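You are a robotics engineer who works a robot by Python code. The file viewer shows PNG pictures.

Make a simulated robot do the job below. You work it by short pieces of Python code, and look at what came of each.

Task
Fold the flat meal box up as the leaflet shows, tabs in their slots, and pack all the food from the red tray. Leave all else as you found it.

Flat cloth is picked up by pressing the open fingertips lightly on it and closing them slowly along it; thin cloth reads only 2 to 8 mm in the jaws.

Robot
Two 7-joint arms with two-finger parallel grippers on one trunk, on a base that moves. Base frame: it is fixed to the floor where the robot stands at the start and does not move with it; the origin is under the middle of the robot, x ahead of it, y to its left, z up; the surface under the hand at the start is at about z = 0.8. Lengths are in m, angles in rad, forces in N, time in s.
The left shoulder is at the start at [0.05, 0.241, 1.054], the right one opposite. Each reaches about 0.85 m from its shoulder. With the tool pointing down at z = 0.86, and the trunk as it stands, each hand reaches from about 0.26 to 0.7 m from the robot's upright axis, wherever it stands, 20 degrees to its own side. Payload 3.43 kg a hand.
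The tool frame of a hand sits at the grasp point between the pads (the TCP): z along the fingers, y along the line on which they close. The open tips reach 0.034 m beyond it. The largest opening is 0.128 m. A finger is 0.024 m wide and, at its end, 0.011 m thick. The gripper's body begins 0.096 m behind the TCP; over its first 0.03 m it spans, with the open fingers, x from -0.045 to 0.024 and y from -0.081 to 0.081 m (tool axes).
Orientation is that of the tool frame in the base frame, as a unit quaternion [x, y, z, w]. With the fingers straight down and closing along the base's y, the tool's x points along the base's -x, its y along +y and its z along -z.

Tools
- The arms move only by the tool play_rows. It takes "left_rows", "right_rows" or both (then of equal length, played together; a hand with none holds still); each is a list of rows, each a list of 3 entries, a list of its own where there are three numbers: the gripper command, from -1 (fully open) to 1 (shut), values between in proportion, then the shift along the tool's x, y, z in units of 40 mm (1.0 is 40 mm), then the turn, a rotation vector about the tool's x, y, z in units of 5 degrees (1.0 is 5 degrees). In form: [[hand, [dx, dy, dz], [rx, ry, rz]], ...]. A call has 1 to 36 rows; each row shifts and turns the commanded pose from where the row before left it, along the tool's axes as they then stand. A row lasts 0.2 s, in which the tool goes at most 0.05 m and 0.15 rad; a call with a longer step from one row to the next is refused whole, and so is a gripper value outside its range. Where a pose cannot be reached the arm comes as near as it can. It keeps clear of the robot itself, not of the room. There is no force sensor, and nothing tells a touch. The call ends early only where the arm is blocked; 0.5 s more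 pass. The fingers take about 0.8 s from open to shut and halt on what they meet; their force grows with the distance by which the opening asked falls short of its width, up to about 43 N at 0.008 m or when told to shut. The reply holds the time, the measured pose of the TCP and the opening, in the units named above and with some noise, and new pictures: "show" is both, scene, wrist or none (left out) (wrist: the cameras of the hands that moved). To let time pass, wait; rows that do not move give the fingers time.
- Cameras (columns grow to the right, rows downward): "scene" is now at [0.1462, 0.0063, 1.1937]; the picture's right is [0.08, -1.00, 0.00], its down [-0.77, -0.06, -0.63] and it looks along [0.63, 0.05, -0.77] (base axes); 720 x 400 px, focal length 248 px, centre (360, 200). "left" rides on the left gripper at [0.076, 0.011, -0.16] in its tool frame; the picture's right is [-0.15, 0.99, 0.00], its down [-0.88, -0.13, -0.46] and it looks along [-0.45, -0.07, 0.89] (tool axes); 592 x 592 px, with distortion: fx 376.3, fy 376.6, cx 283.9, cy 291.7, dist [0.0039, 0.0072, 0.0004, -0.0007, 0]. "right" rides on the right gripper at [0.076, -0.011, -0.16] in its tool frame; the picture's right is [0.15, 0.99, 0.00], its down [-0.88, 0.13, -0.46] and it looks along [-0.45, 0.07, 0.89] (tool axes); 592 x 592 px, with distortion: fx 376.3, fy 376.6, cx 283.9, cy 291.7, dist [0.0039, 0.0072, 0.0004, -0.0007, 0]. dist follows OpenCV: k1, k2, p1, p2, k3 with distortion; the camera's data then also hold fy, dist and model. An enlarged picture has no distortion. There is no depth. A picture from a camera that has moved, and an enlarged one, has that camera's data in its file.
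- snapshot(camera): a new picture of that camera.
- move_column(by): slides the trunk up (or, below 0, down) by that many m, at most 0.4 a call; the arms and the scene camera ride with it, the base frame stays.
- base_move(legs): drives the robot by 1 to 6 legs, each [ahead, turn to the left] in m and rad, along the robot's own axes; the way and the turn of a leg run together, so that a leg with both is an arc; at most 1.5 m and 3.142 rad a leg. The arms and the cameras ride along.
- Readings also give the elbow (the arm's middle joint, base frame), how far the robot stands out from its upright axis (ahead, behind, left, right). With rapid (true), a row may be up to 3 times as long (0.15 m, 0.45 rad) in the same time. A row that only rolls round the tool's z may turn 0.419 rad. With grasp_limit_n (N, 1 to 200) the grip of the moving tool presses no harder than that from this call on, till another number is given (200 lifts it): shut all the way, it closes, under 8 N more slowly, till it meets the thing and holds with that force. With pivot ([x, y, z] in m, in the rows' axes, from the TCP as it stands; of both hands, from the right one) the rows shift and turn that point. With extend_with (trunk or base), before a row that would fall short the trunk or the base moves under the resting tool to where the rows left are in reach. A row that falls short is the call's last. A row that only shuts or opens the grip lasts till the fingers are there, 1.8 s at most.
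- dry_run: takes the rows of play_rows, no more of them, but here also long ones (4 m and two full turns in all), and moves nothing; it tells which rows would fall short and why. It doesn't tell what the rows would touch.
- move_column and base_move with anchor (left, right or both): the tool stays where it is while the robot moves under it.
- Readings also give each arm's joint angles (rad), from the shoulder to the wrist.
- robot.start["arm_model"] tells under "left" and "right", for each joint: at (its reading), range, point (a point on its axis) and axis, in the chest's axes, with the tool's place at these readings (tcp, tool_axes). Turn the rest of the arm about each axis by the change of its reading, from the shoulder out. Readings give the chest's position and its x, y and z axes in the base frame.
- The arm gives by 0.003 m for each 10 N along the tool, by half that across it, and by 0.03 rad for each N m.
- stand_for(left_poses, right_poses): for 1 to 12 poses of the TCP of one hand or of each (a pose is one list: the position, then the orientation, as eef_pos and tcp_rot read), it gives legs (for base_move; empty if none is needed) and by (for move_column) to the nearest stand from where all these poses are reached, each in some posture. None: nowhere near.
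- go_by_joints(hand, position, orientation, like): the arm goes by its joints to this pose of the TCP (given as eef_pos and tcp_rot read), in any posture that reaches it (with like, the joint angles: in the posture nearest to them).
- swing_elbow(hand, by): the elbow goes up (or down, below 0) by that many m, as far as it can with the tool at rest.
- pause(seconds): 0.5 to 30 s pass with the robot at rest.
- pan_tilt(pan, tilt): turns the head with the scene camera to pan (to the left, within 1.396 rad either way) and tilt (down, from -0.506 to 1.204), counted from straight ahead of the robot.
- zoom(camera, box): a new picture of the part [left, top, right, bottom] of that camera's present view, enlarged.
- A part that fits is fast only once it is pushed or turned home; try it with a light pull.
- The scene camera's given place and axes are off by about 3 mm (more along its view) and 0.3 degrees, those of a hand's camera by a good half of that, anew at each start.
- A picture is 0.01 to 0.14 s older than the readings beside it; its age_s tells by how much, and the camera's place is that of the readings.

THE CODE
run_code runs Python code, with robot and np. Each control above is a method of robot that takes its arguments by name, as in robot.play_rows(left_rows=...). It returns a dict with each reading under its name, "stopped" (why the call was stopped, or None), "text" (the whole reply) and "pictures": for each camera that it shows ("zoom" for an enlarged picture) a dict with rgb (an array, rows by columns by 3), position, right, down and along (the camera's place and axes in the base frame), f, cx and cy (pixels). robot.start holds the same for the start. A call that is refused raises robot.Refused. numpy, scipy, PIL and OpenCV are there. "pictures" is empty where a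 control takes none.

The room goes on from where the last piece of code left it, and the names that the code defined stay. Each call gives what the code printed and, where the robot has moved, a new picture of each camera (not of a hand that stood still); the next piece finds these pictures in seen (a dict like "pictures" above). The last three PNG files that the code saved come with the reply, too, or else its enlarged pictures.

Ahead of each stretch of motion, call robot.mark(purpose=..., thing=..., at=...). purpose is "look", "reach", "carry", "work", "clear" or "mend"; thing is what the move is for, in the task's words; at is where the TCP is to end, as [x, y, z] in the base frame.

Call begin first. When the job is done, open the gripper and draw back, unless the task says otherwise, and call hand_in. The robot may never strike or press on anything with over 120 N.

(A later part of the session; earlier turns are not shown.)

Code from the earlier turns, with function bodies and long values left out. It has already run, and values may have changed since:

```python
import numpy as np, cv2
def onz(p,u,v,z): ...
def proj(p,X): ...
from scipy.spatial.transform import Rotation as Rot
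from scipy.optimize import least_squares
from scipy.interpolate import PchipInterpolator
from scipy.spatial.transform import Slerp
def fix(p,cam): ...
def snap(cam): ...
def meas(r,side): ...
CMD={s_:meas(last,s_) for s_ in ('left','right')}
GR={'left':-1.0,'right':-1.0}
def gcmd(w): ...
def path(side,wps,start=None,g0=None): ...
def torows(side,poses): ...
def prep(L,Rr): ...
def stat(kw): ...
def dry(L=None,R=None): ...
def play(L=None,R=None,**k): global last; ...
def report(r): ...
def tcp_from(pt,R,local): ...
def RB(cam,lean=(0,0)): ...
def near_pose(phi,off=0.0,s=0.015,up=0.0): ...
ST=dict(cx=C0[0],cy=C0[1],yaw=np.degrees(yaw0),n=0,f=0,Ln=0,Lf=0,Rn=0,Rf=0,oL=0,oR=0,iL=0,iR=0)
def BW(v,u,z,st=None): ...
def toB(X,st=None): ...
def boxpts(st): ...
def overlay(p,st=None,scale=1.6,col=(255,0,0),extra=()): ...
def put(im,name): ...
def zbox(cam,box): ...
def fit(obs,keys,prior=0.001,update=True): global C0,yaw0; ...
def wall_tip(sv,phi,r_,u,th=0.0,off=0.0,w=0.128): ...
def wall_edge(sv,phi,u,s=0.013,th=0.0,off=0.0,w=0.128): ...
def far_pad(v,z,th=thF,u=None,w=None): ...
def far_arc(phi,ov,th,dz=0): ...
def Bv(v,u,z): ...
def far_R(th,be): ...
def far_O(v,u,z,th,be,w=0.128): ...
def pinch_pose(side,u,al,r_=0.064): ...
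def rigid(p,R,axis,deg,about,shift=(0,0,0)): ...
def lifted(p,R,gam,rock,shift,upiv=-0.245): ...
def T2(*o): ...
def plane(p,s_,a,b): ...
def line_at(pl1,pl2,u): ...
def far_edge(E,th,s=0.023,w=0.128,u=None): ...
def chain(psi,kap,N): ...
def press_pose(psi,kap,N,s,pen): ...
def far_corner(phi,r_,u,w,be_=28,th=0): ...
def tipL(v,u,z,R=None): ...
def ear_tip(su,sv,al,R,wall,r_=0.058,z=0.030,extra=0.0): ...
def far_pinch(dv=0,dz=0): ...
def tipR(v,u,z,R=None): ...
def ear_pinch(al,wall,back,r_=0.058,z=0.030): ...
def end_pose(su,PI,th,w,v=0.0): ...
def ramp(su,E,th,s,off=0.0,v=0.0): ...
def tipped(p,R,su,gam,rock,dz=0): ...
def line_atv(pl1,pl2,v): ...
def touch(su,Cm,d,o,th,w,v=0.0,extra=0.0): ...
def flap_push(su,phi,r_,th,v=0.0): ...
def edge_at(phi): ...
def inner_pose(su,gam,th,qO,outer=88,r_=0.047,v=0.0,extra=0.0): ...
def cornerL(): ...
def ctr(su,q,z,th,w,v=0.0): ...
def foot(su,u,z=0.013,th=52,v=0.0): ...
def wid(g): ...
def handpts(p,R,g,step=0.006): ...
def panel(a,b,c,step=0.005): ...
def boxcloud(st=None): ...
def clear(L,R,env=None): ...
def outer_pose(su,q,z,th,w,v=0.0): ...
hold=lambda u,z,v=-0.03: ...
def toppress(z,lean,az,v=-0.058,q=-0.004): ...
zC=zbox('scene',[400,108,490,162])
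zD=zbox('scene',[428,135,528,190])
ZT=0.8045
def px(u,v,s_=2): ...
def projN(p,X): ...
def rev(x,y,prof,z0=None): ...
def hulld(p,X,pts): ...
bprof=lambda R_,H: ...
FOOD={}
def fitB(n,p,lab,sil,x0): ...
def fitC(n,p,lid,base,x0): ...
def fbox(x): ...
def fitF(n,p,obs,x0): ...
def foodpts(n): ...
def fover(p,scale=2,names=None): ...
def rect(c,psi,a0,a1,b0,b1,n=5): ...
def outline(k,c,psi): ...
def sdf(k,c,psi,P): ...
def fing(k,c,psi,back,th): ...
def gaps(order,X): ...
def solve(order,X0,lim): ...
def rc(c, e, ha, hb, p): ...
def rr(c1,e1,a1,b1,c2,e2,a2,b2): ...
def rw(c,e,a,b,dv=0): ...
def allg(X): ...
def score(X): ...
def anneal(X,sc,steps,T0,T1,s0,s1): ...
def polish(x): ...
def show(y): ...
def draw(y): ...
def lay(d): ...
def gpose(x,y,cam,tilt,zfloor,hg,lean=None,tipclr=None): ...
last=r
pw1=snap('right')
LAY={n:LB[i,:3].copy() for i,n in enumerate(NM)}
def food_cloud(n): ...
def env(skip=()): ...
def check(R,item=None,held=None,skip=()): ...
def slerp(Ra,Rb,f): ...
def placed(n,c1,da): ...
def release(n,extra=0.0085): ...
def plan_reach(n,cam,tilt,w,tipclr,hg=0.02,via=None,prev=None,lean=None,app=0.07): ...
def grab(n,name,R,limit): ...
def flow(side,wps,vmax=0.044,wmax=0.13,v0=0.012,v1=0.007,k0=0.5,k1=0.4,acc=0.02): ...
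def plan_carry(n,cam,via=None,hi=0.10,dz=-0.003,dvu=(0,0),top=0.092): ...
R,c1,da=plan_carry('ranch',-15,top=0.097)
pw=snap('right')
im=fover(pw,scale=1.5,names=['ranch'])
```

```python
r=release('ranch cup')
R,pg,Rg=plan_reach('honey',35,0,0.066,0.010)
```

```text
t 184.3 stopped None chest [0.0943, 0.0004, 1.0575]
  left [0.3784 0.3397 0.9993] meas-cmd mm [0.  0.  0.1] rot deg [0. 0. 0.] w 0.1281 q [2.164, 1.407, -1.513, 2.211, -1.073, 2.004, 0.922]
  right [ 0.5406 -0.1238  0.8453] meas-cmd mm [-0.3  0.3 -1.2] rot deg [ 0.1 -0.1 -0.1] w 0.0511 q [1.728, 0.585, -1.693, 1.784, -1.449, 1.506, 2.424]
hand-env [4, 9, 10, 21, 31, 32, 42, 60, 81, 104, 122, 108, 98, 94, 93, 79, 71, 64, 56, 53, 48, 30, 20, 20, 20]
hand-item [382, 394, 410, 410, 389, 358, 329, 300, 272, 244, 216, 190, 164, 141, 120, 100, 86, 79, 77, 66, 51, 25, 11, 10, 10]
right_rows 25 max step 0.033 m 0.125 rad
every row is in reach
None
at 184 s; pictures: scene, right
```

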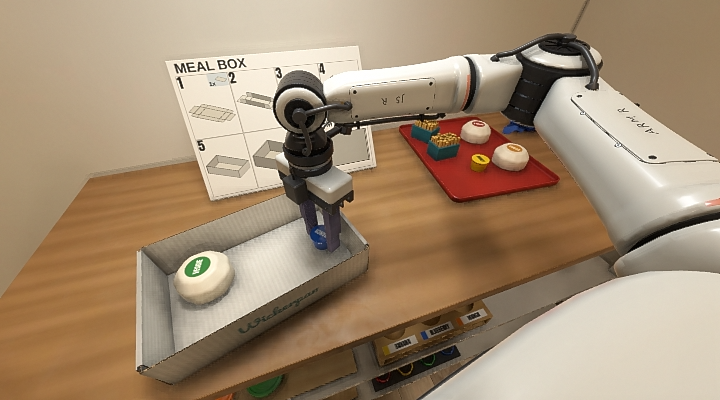

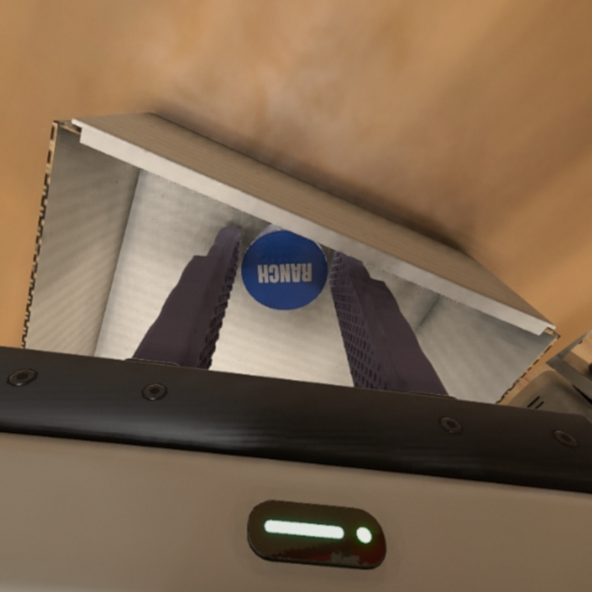

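```python
def plan_reach(n,cam,tilt,w,tipclr,hg=0.02,via=None,lean=None,app=0.07,up=0.085):
    p0,R0=CMD['right'];g0=GR['right'];Z=np.array([0,0,1.]);pg,Rg=gpose(*FOOD[n][:2],cam,tilt,ZT,hg,lean=lean,tipclr=tipclr);g1=gcmd(w)
    mid=[np.array([*via,max(p0[2],pg[2])+0.11])] if via is not None else []
    a=(mid[0] if mid else pg)-p0;a[2]=0;a/=np.linalg.norm(a);b=pg-(mid[0] if mid else p0);b[2]=0;b/=np.linalg.norm(b)
    top=pg+app*Z
    W=[(p0+up*Z,R0,g0),(p0+0.05*a+(up+0.025)*Z,slerp(R0,Rg,0.1),g0+(g1-g0)*0.1)]+[(m,slerp(R0,Rg,0.6),g1) for m in mid]+[(top-0.06*b+0.027*Z,slerp(R0,Rg,0.9),g1),(top,Rg,g1),(pg,Rg,g1)]
    R=flow('right',W,v1=0.008,wmax=0.145)
    check(R,n);print(dry(None,R))
    return R,pg,Rg
R,pg,Rg=plan_reach('honey',35,0,0.066,0.010)
r=grab('honey','honey cup',R,9)
R,c1,da=plan_carry('honey',35)
```

```text
hand-env [3, 9, 12, 29, 41, 44, 54, 76, 104, 128, 111, 102, 96, 81, 70, 59, 54, 50, 31, 21, 20, 20]
hand-item [383, 395, 412, 419, 396, 360, 323, 287, 251, 216, 182, 151, 123, 98, 82, 77, 67, 53, 27, 11, 10, 10]
right_rows 22 max step 0.036 m 0.143 rad
every row is in reach
None
t 191.4 stopped None chest [0.0943, 0.0004, 1.0576]
  left [0.3783 0.3398 0.9992] meas-cmd mm [-0.1  0.1  0. ] rot deg [0. 0. 0.] w 0.1281 q [2.164, 1.407, -1.513, 2.211, -1.075, 2.004, 0.922]
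  right [ 0.5734 -0.5908  0.8476] meas-cmd mm [ 2.4  0.2 -0.9] rot deg [-0.   0.1  0.1] w 0.0432 q [1.639, 1.171, -1.588, 0.993, -1.574, 1.628, -0.791]
hand-env [23, 31, 50, 50, 59, 67, 86, 109, 122, 126, 89, 61, 53, 53, 41, 28, 16, 11, 10, 10, 10, 10]
item-env [30, 34, 51, 56, 63, 73, 93, 104, 128, 138, 99, 63, 43, 43, 36, 28, 22, 14, 11, 9, 8, 9]
right_rows 22 max step 0.043 m 0.055 rad
every row is in reach
None
last rows [[-2, -42, 120], [0, -13, 108], [0, 0, 90], [0, 0, 61], [0, 0, 40], [0, 0, 24], [0, 0, 13], [0, 0, 6], [0, 0, 0]]
at 191 s; pictures: scene, right, r.png
```

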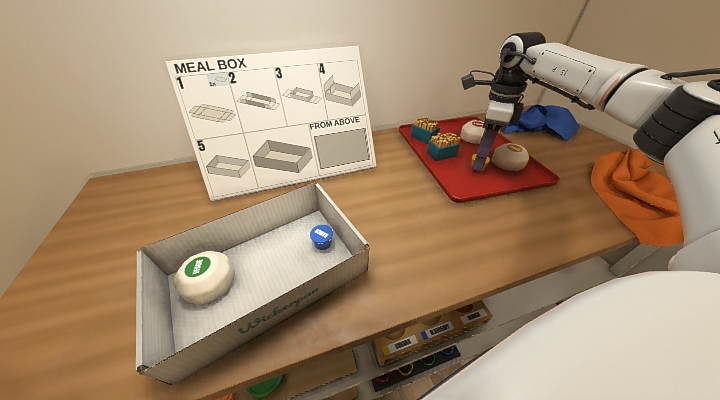

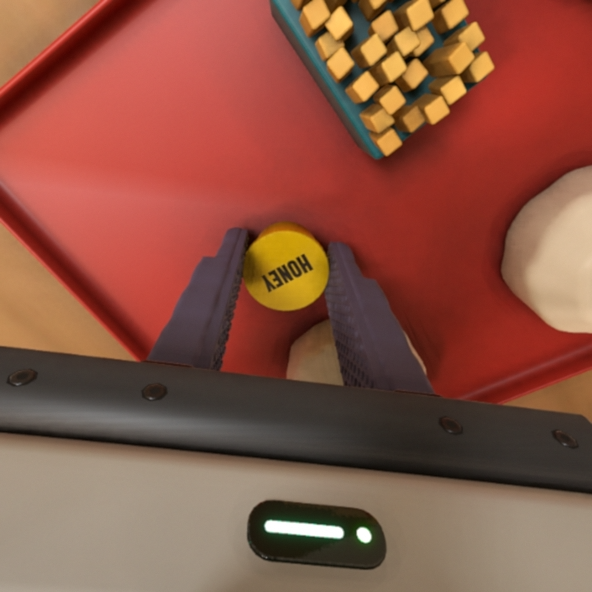

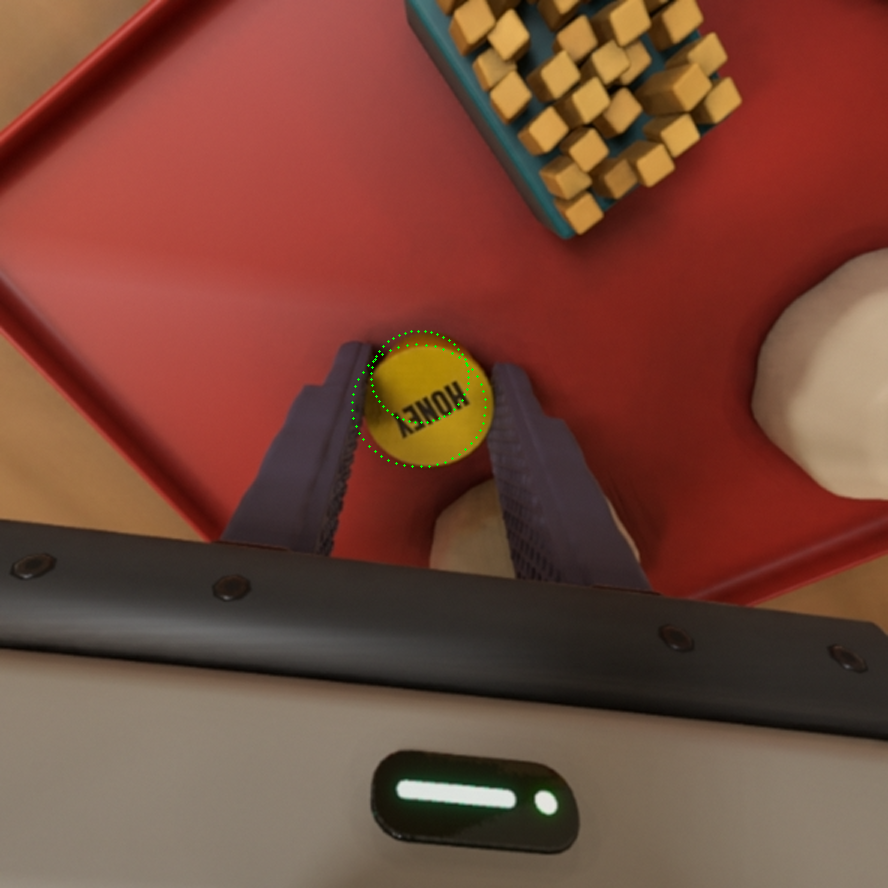

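```python
robot.mark(purpose='carry',thing='honey cup',at=list(map(float,R[-1][0])))
r=play(None,R);placed('honey',c1,da)
pw=snap('right');put(fover(pw,scale=1.5,names=['honey','ranch']),'r.png')
put(fover(zbox('scene',[130,170,390,330]),scale=2,names=['honey','ranch','veggie']),'z1.png')
```

```text
t 196.2 stopped None chest [0.0943, 0.0004, 1.0579]
  left [0.3783 0.3398 0.9992] meas-cmd mm [-0.1  0.1  0. ] rot deg [0. 0. 0.] w 0.1281 q [2.164, 1.408, -1.513, 2.211, -1.075, 2.002, 0.922]
  right [ 0.5886 -0.0998  0.8461] meas-cmd mm [-0.4  1.4  0.6] rot deg [-0.   0.1  0.3] w 0.0432 q [1.658, 0.447, -1.621, 1.531, -1.489, 1.562, 1.009]
at 196 s; pictures: scene, right, r.png, z1.png
```

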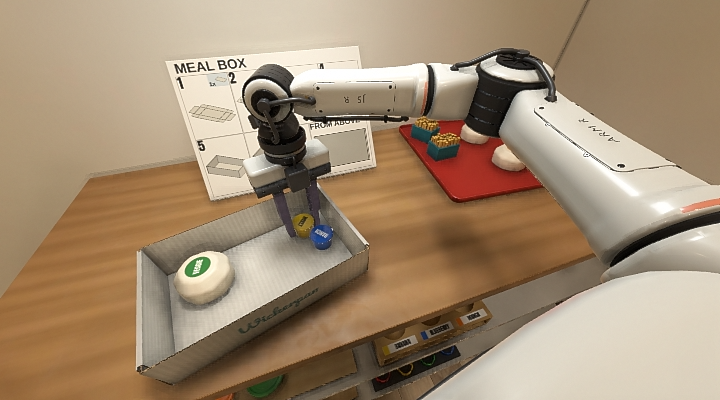

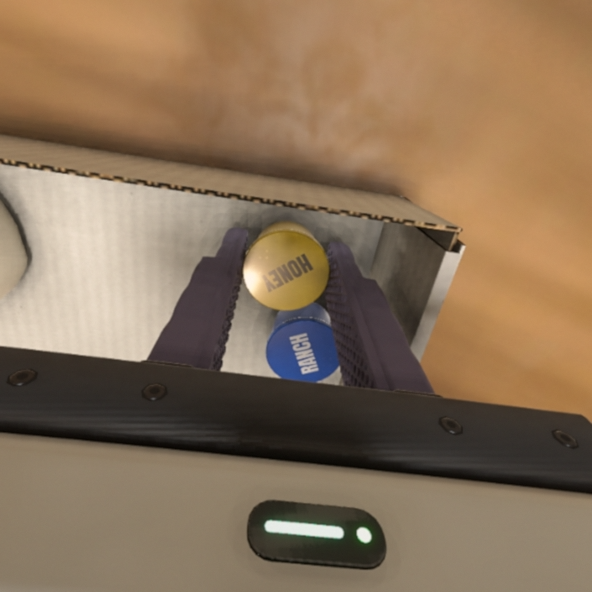

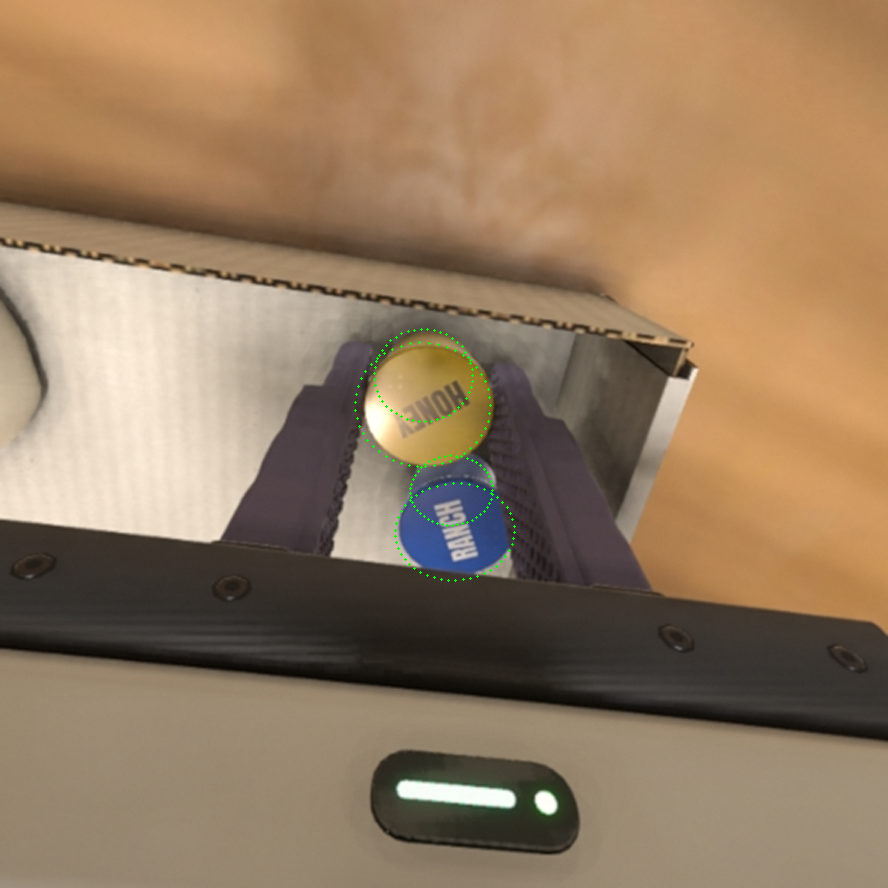

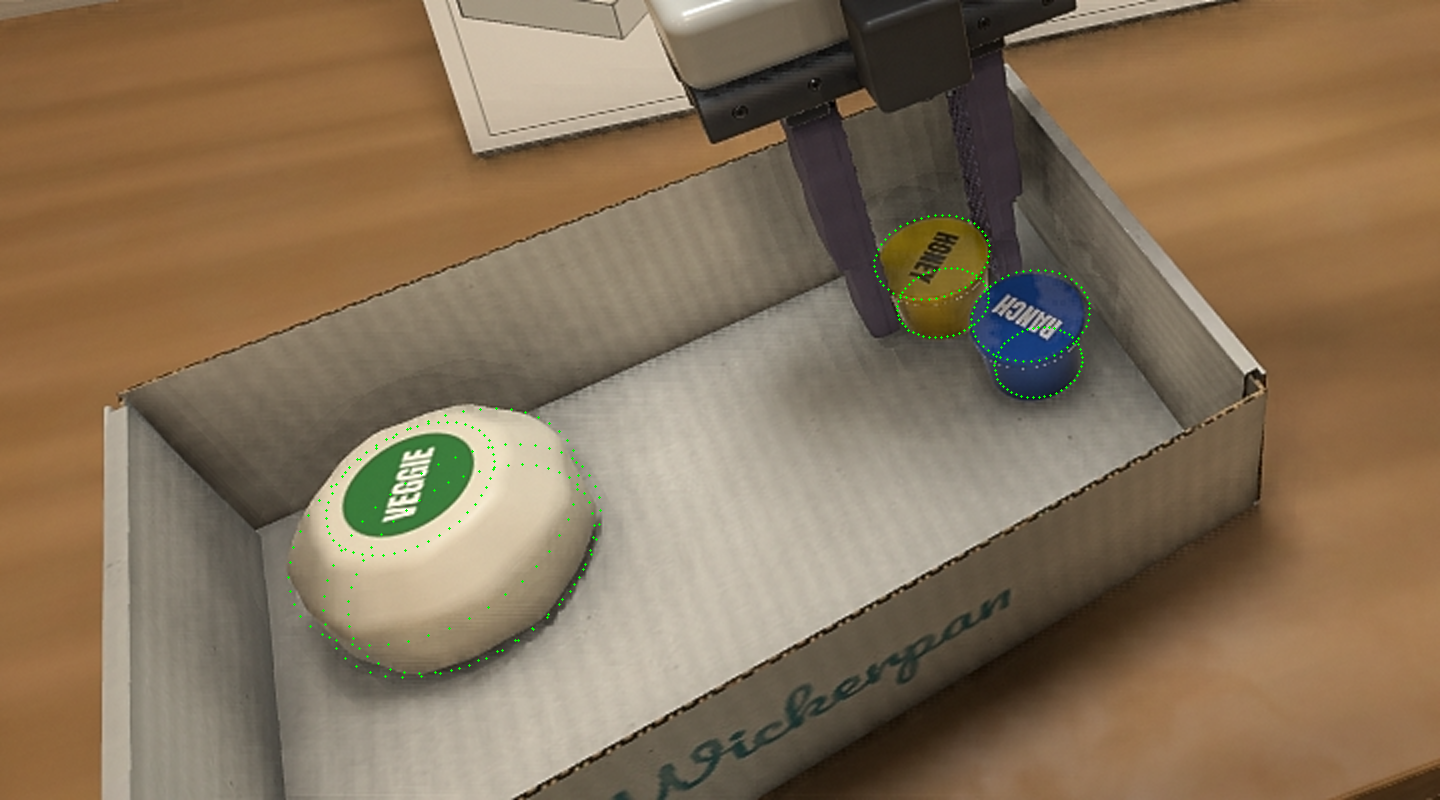

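```python
r=release('honey cup')
R,pg,Rg=plan_reach('cheese',45,0,0.108,0.009,app=0.06)
chest=np.array(last['chest position'])
print([round(float(np.linalg.norm(a[0]-0.236*a[1][:,2]-chest-[0.05,-0.241,0])),3) for a in R[-9:]])
```

```text
t 197.0 stopped None chest [0.0943, 0.0004, 1.0579]
  left [0.3784 0.3397 0.9992] meas-cmd mm [0. 0. 0.] rot deg [0. 0. 0.] w 0.1281 q [2.164, 1.408, -1.513, 2.211, -1.075, 2.002, 0.922]
  right [ 0.589  -0.1001  0.846 ] meas-cmd mm [0.  1.1 0.5] rot deg [-0.   0.1  0.3] w 0.0523 q [1.658, 0.447, -1.621, 1.531, -1.489, 1.562, 1.009]
hand-env [3, 10, 15, 29, 41, 43, 46, 71, 107, 114, 100, 74, 63, 57, 61, 86, 81, 70, 48, 32, 26, 25]
hand-item [469, 477, 488, 488, 468, 429, 384, 339, 295, 252, 209, 168, 130, 97, 66, 49, 41, 38, 24, 12, 11, 11]
right_rows 22 max step 0.044 m 0.055 rad
every row is in reach
None
[0.516, 0.538, 0.562, 0.585, 0.6, 0.599, 0.597, 0.596, 0.596]
at 197 s; pictures: scene, right
```

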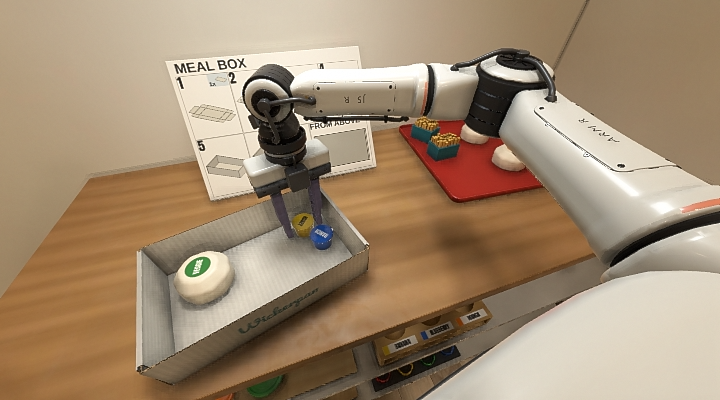

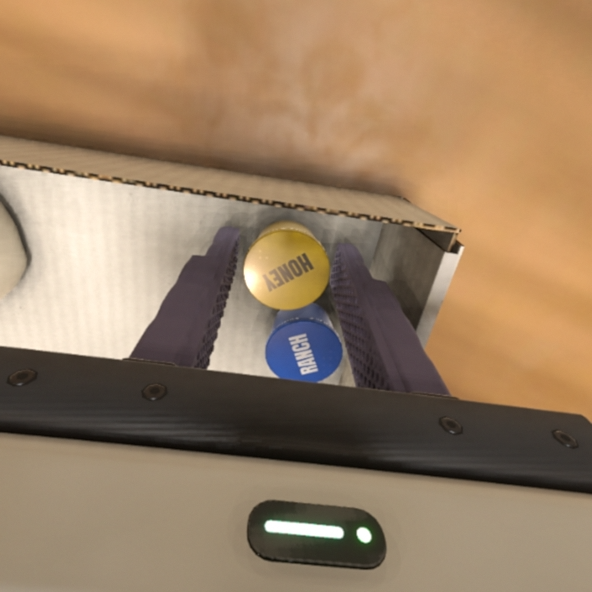

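```python
r=grab('cheese','cheese burger',R,12)
R,c1,da=plan_carry('cheese',45)
```

```text
t 203.9 stopped None chest [0.0936, -0.0002, 1.0601]
  left [0.3784 0.3397 0.9992] meas-cmd mm [0. 0. 0.] rot deg [0. 0. 0.] w 0.1281 q [2.162, 1.408, -1.513, 2.213, -1.077, 2.002, 0.92]
  right [ 0.546  -0.6821  0.8477] meas-cmd mm [ 1.3 -0.9  0.2] rot deg [ 0.3  0.2 -0.1] w 0.0832 q [1.623, 1.098, -1.55, 0.543, -1.614, 1.63, -1.34]
hand-env [33, 49, 72, 91, 87, 66, 66, 71, 84, 108, 121, 114, 78, 53, 51, 52, 52, 56, 44, 28, 17, 14, 11, 11, 11, 11]
item-env [27, 41, 64, 80, 67, 64, 69, 76, 93, 99, 112, 119, 82, 50, 42, 43, 46, 50, 38, 24, 15, 14, 13, 12, 11, 11]
right_rows 26 max step 0.043 m 0.006 rad
every row is in reach
None
last rows [[-1, -41, 120], [0, -13, 108], [0, 0, 89], [0, 0, 61], [0, 0, 39], [0, 0, 24], [0, 0, 13], [0, 0, 5], [0, 0, 0]]
at 204 s; pictures: scene, right, r.png
```

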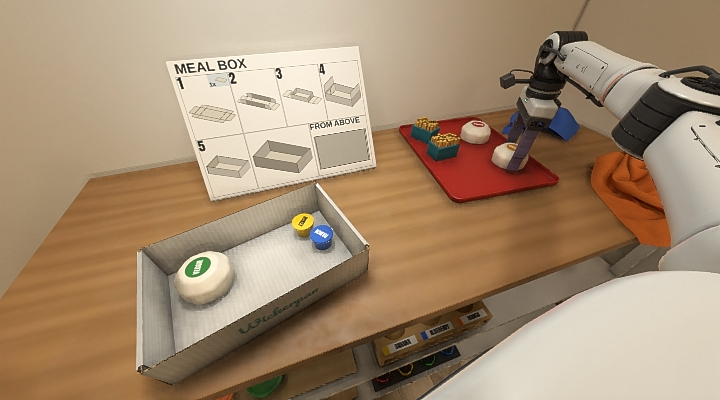

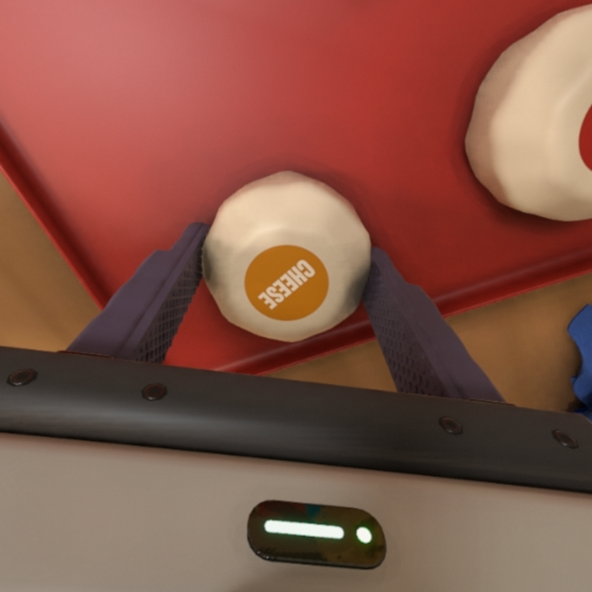

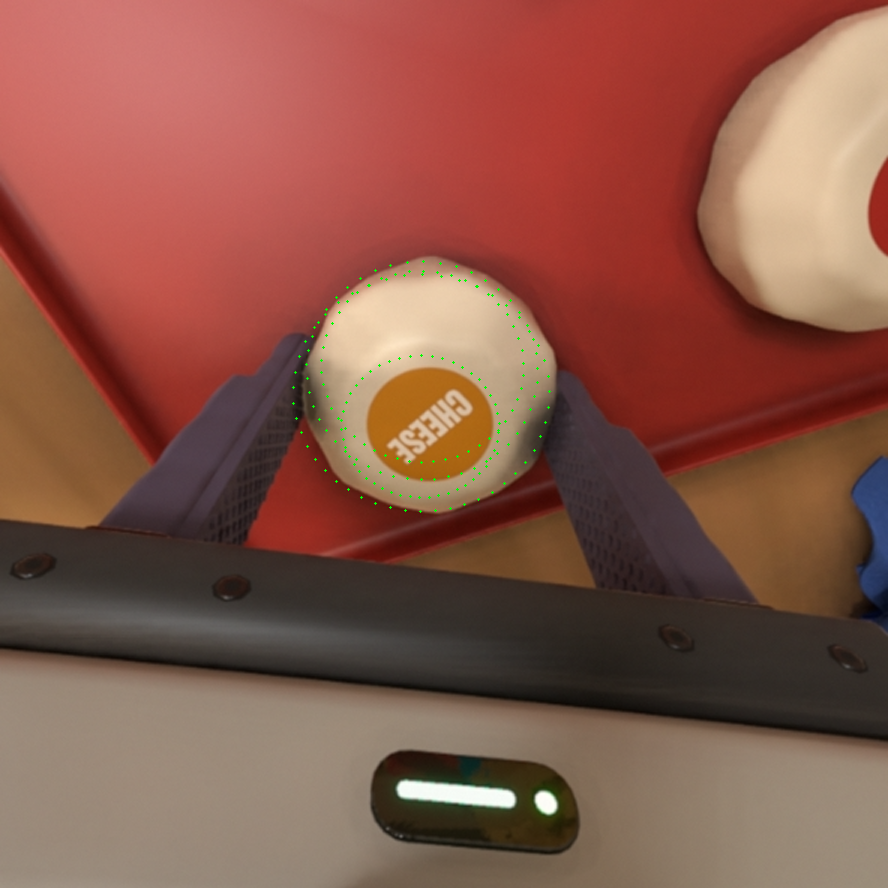

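```python
pwC=snap('right')
robot.mark(purpose='carry',thing='cheese burger',at=list(map(float,R[-1][0])))
r=play(None,R);placed('cheese',c1,da)
pw=snap('right');put(fover(pw,scale=1.5,names=['honey','ranch','cheese','veggie']),'r.png')
put(fover(zbox('scene',[130,170,390,330]),scale=2,names=['honey','ranch','veggie','cheese']),'z1.png')
put(fover(pwC,scale=1.5,names=['double']),'z2.png')
```

```text
t 209.4 stopped None chest [0.0941, -0.0002, 1.0562]
  left [0.3781 0.3396 0.9995] meas-cmd mm [-0.3 -0.1  0.3] rot deg [ 0.  -0.1  0. ] w 0.1281 q [2.168, 1.403, -1.51, 2.206, -1.07, 2.009, 0.923]
  right [ 0.5662 -0.0173  0.846 ] meas-cmd mm [-1.4  1.   1.5] rot deg [ 0.   0.3 -0.1] w 0.0832 q [1.676, 0.234, -1.632, 1.464, -1.463, 1.546, 0.518]
at 209 s; pictures: scene, right, r.png, z1.png, z2.png
```

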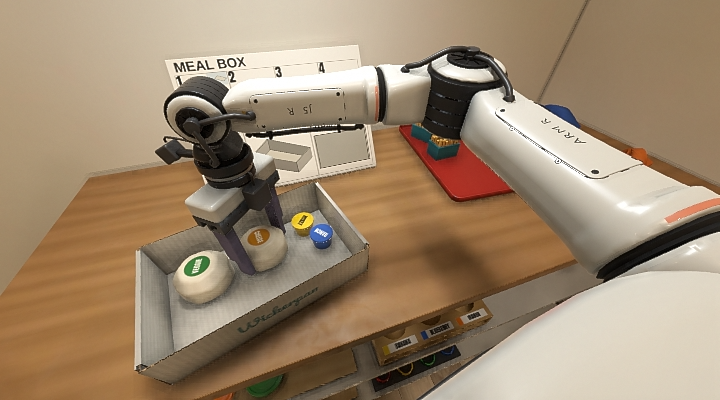

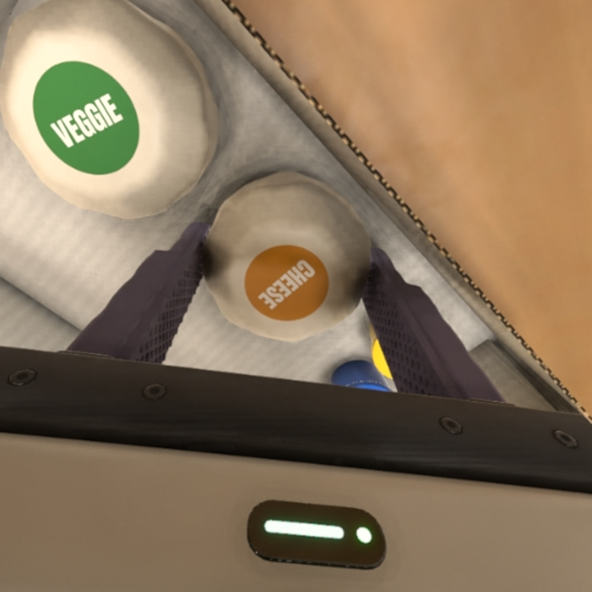

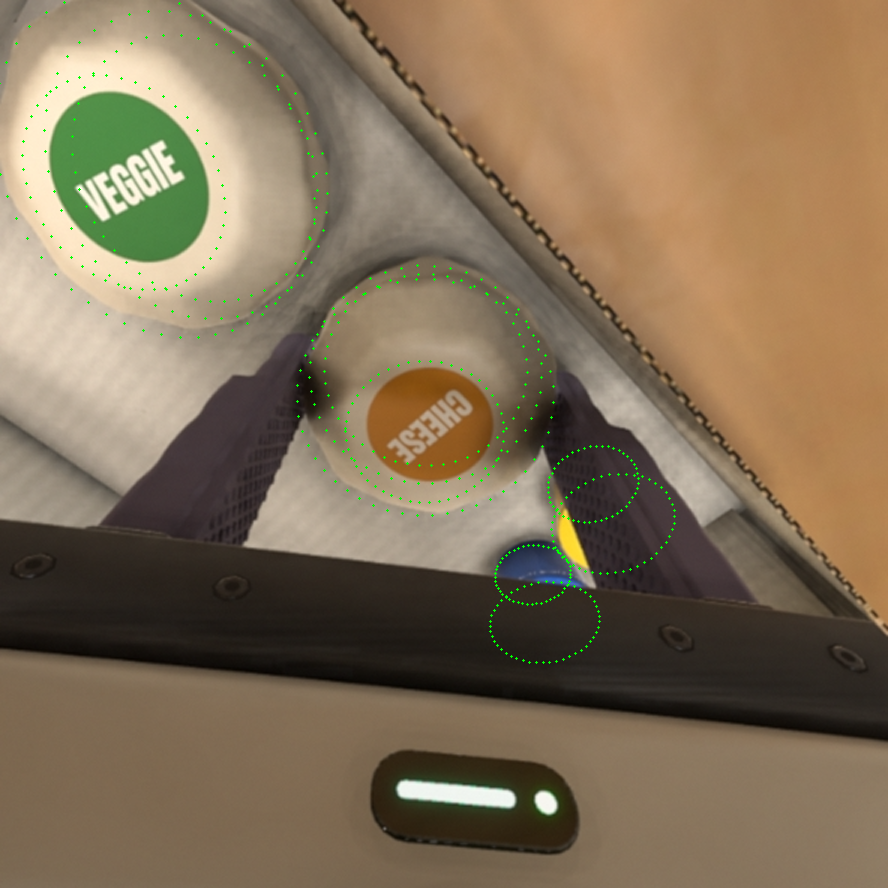

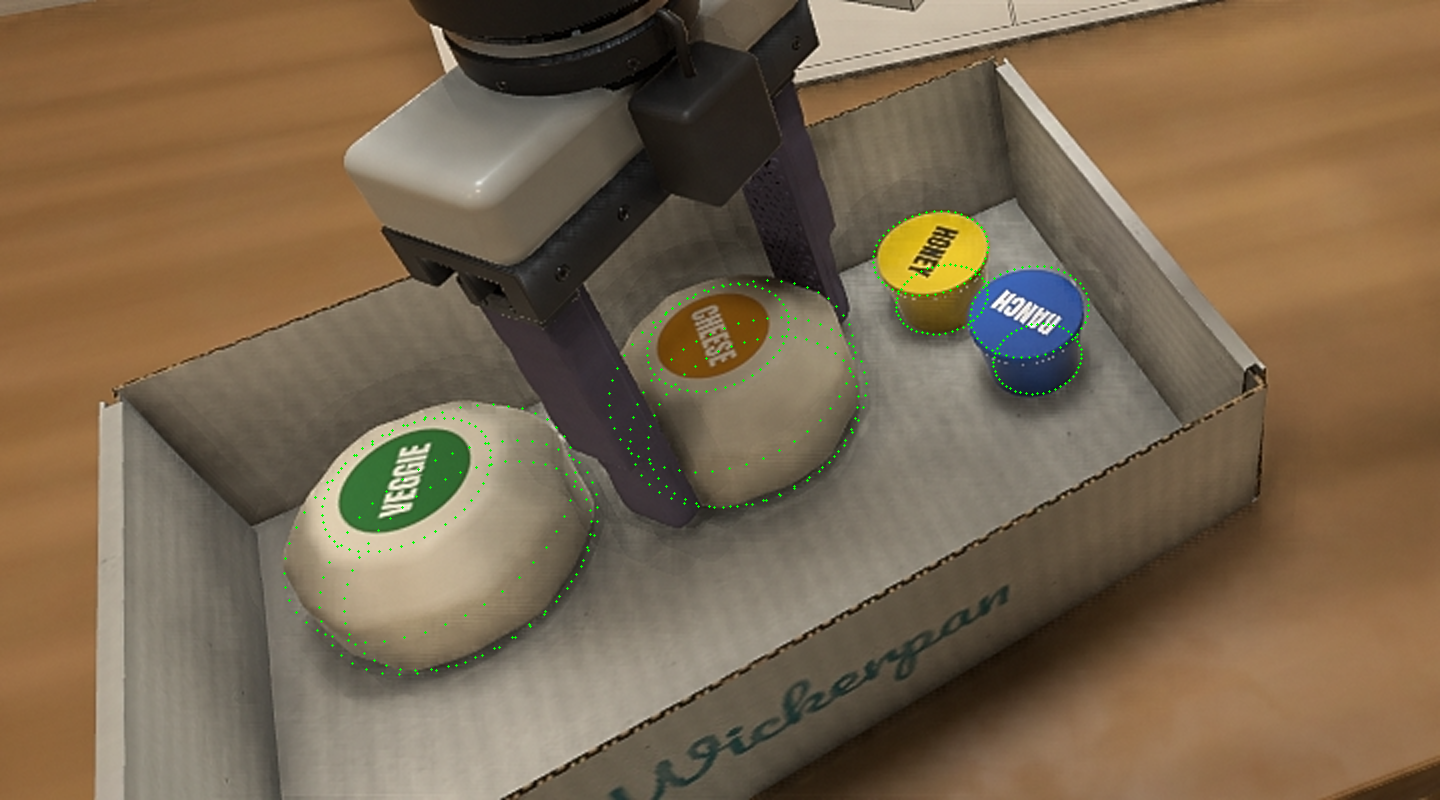

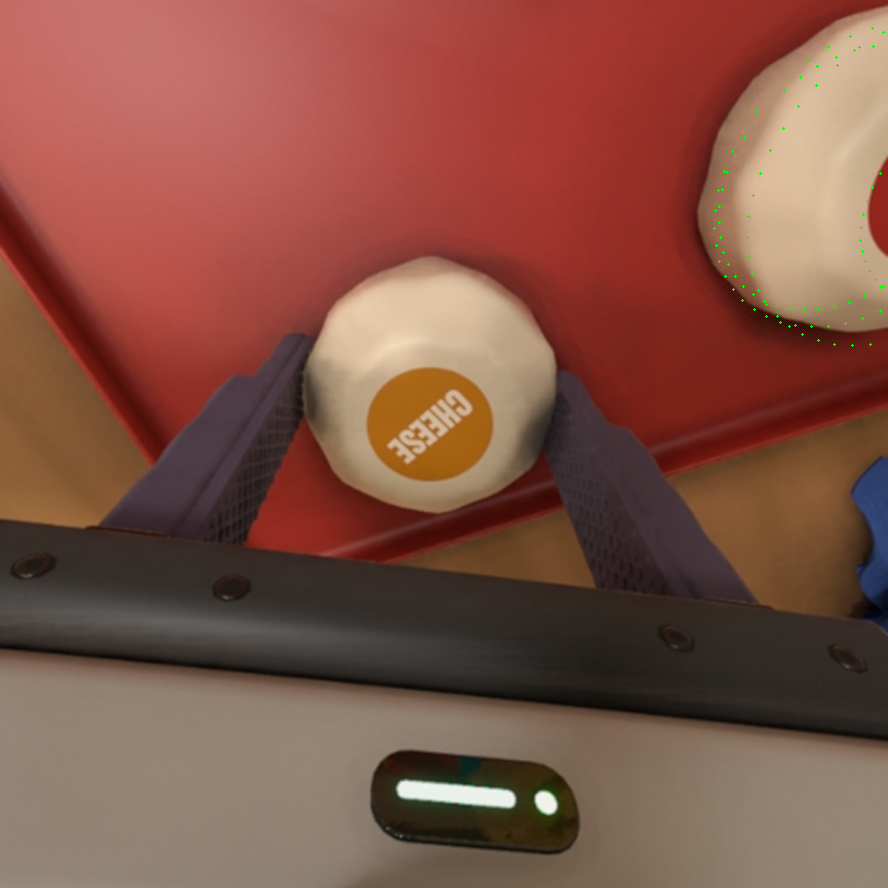

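```python
def f(x):
    X=rev(x[0],x[1],bprof(x[2],x[3]))
    return np.r_[hulld(pwC,X,[px(*q,1.5) for q in[(698,210),(712,148),(752,82),(830,27),(716,275),(765,311),(855,331)]])/1.9,
                 hulld(pw1,X,[px(*q,1.6) for q in[(797,505),(812,465),(850,428),(895,412),(815,548),(870,578)]])/1.1,
                 hulld(zC,X,[px(*q) for q in[(887,365),(1328,295),(1150,484),(1295,425),(960,440),(1085,140),(920,222)]])/2.2,(proj(zC,np.array([x[0],x[1],ZT+x[3]]))-px(1149,194))/2.2,(x[2]-0.0433)*2000]
S=least_squares(f,FOOD['double'],x_scale=0.001);print(S.x,S.fun.round(1));FOOD['double']=S.x
r=release('cheese burger')
R,pg,Rg=plan_reach('double',-36,31,0.108,0.007,via=(0.585,-0.46),app=0.06)
chest=np.array(last['chest position'])
print([round(float(np.linalg.norm(a[0]-0.236*a[1][:,2]-chest-[0.05,-0.241,0])),3) for a in R[-9:]],pg)
```

```text
[ 0.6908 -0.7069  0.0431  0.0504] [ 0.3  0.6  1.4  0.9 -0.7 -1.6 -2.4  0.9 -1.5 -0.7  0.3  3.2  0.5 -1.1
  0.2 -3.1  0.6 -3.7  0.6  0.9 -0.6 -0.6 -0.3]
t 210.2 stopped None chest [0.0943, -0.0001, 1.056]
  left [0.3783 0.3398 0.9992] meas-cmd mm [-0.1  0.1  0. ] rot deg [0. 0. 0.] w 0.1281 q [2.168, 1.403, -1.51, 2.206, -1.07, 2.009, 0.923]
  right [ 0.5673 -0.0178  0.8435] meas-cmd mm [-0.3  0.5 -1. ] rot deg [ 0.1  0.3 -0.1] w 0.0913 q [1.674, 0.234, -1.632, 1.464, -1.463, 1.545, 0.518]
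hand-env [3, 13, 17, 33, 46, 44, 50, 42, 39, 62, 98, 116, 95, 80, 75, 65, 39, 31, 25, 43, 51, 44, 29, 22, 17]
hand-item [577, 583, 592, 592, 571, 531, 487, 444, 402, 361, 320, 279, 239, 202, 169, 137, 106, 78, 57, 43, 37, 22, 11, 11, 11]
right_rows 25 max step 0.043 m 0.094 rad
every row is in reach
None
[0.488, 0.516, 0.545, 0.57, 0.585, 0.585, 0.584, 0.584, 0.584] [ 0.6799 -0.699   0.8468]
at 210 s; pictures: scene, right
```

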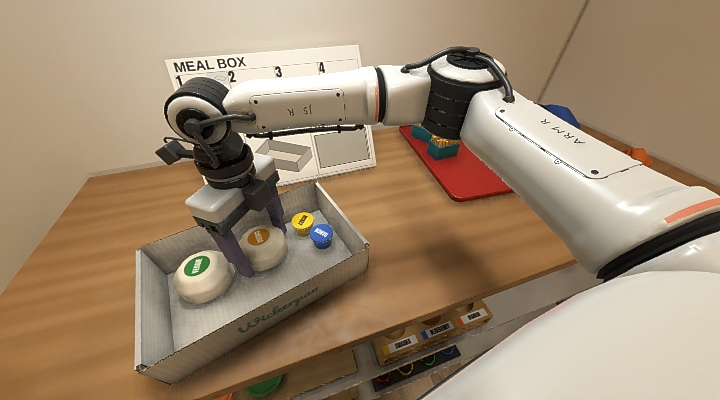

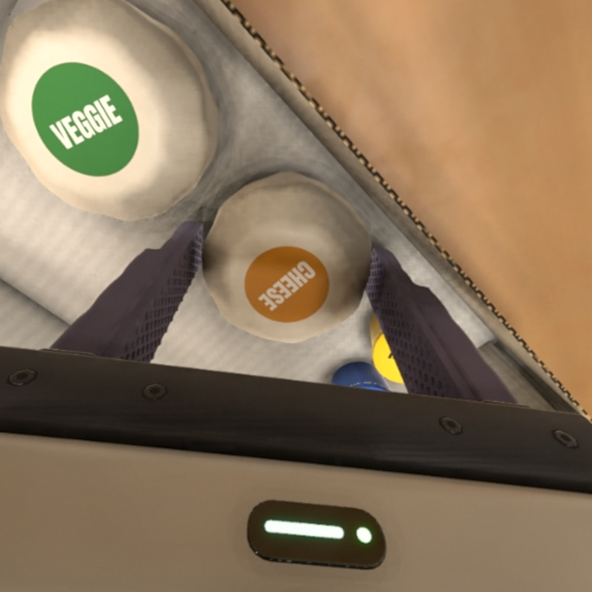

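```python
R,pg,Rg=plan_reach('double',-36,28.5,0.108,0.007,via=(0.565,-0.48),app=0.06)
v,u,psi=LAY['double'];c0=np.array([*FOOD['double'][:2],ZT]);c1=BW(v,u,0);c1[2]=ZT-0.003
p1,R1=rigid(pg,Rg,[0,0,1],np.degrees(psi)+ST['yaw']+36,c0,c1-c0)
print(p1,np.linalg.norm(p1-0.236*R1[:,2]-chest-[0.05,-0.241,0]))
g_=GR['right']
d=robot.dry_run(**prep(None,[(CMD['right'][0]+[0,0,0.1],CMD['right'][1],g_),(np.array([0.565,-0.48,0.96]),slerp(CMD['right'][1],Rg,0.6),g_),(pg,Rg,g_),(np.array([0.58,-0.42,0.96]),slerp(Rg,R1,0.4),g_),(p1+[0,0,0.11],R1,g_),(p1,R1,g_)]));print(d['text'])
```

```text
hand-env [3, 13, 17, 34, 47, 44, 51, 41, 40, 65, 103, 113, 100, 91, 89, 71, 46, 32, 25, 41, 51, 45, 29, 22, 17]
hand-item [577, 583, 592, 591, 569, 528, 485, 442, 400, 359, 317, 277, 239, 204, 173, 143, 112, 83, 60, 45, 38, 23, 11, 11, 11]
right_rows 25 max step 0.044 m 0.102 rad
every row is in reach
None
[ 0.4752 -0.0724  0.8441] 0.2724938394030602
every row is in reach
at 210 s; pictures: scene
```

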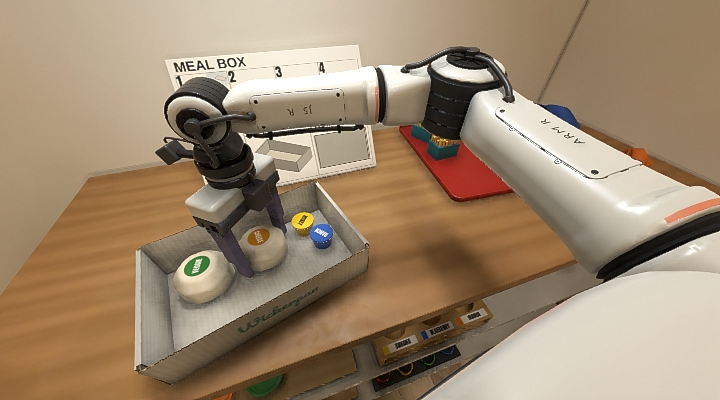

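```python
r=grab('double','double burger',R,13)
R,c1,da=plan_carry('double',-36,via=(0.585,-0.46),hi=0.105)
```

```text
t 217.7 stopped None chest [0.0943, -0.0001, 1.0564]
  left [0.3784 0.3397 0.9992] meas-cmd mm [0. 0. 0.] rot deg [0. 0. 0.] w 0.1281 q [2.168, 1.405, -1.51, 2.208, -1.07, 2.007, 0.923]
  right [ 0.682  -0.7015  0.8475] meas-cmd mm [ 1.2 -1.8  0.4] rot deg [-0.   0.2  0.3] w 0.0832 q [1.569, 1.005, -1.574, 0.578, -1.674, 1.084, 0.222]
hand-env [34, 49, 61, 54, 41, 47, 51, 68, 83, 96, 112, 118, 114, 78, 53, 51, 57, 50, 43, 38, 32, 27, 17, 14, 12, 10]
item-env [40, 51, 72, 56, 39, 40, 44, 47, 53, 75, 106, 117, 123, 86, 54, 43, 43, 43, 37, 22, 14, 13, 9, 9, 9, 9]
right_rows 26 max step 0.043 m 0.048 rad
every row is in reach
None
last rows [[11, -39, 120], [3, -12, 108], [0, 0, 89], [0, 0, 61], [0, 0, 39], [0, 0, 24], [0, 0, 13], [0, 0, 5], [0, 0, 0]]
at 218 s; pictures: scene, right, r.png
```

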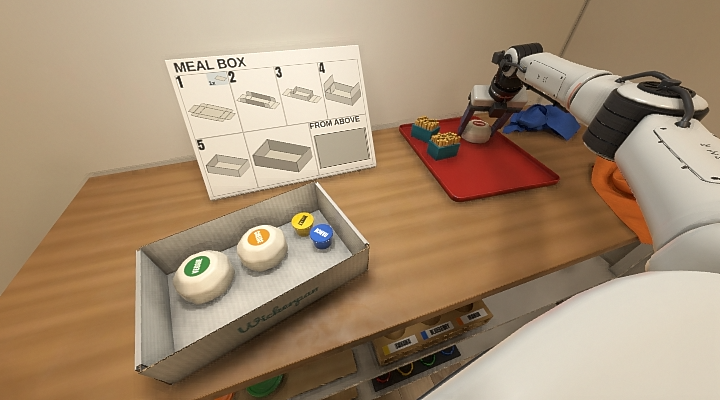

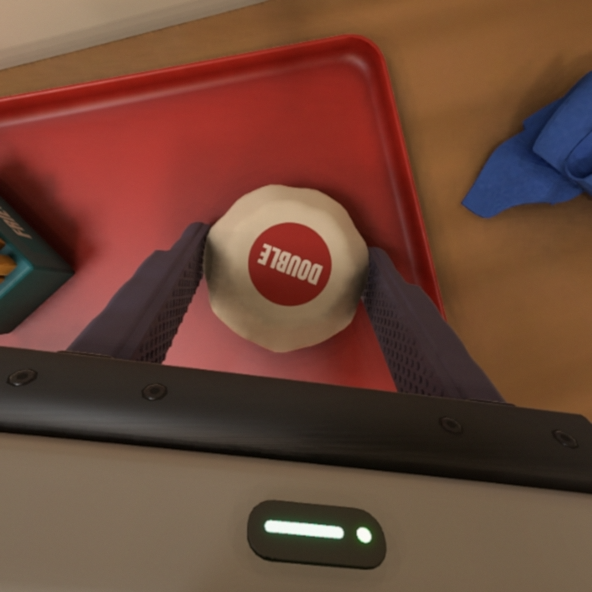

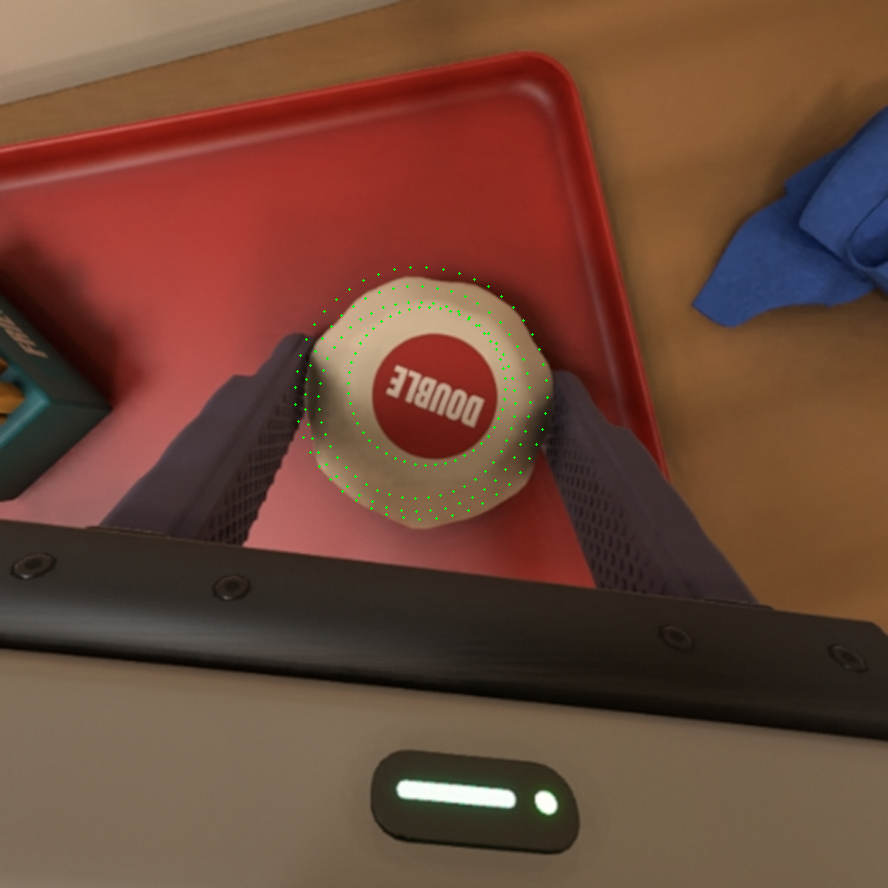

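```python
pwD=snap('right')
FOOD['double'][:2]-=0.002*np.array([np.cos(np.radians(-36)),np.sin(np.radians(-36))])
R,c1,da=plan_carry('double',-36,via=(0.585,-0.46),hi=0.105)
robot.mark(purpose='carry',thing='double burger',at=list(map(float,R[-1][0])))
r=play(None,R);placed('double',c1,da)
pw=snap('right');put(fover(pw,scale=1.5,names=['honey','ranch','cheese','veggie','double']),'r.png')
put(fover(pwD,scale=1.5,names=['fries2']),'z2.png')
zF=zbox('scene',[400,108,490,168]);put(fover(zF,names=['fries1','fries2']),'z3.png')
```

```text
hand-env [34, 49, 61, 54, 41, 47, 51, 67, 83, 96, 112, 118, 114, 78, 53, 51, 57, 50, 43, 38, 32, 27, 15, 12, 13, 11]
item-env [40, 52, 71, 55, 38, 40, 44, 47, 53, 77, 106, 117, 123, 86, 53, 43, 43, 43, 37, 22, 14, 13, 9, 9, 9, 9]
right_rows 26 max step 0.043 m 0.048 rad
every row is in reach
None
last rows [[11, -39, 120], [3, -12, 108], [0, 0, 89], [0, 0, 61], [0, 0, 39], [0, 0, 24], [0, 0, 13], [0, 0, 5], [0, 0, 0]]
t 223.3 stopped None chest [0.0942, -0.0001, 1.0562]
  left [0.3783 0.3397 0.9993] meas-cmd mm [-0.1  0.   0.1] rot deg [ 0.  -0.1  0. ] w 0.1281 q [2.168, 1.403, -1.51, 2.206, -1.07, 2.007, 0.923]
  right [ 0.4781 -0.0725  0.8439] meas-cmd mm [ 0.9 -0.2 -0.2] rot deg [0.  0.  0.2] w 0.0832 q [1.758, 0.482, -1.751, 2.339, -2.004, 1.513, 1.841]
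at 223 s; pictures: scene, right, r.png, z2.png, z3.png
```

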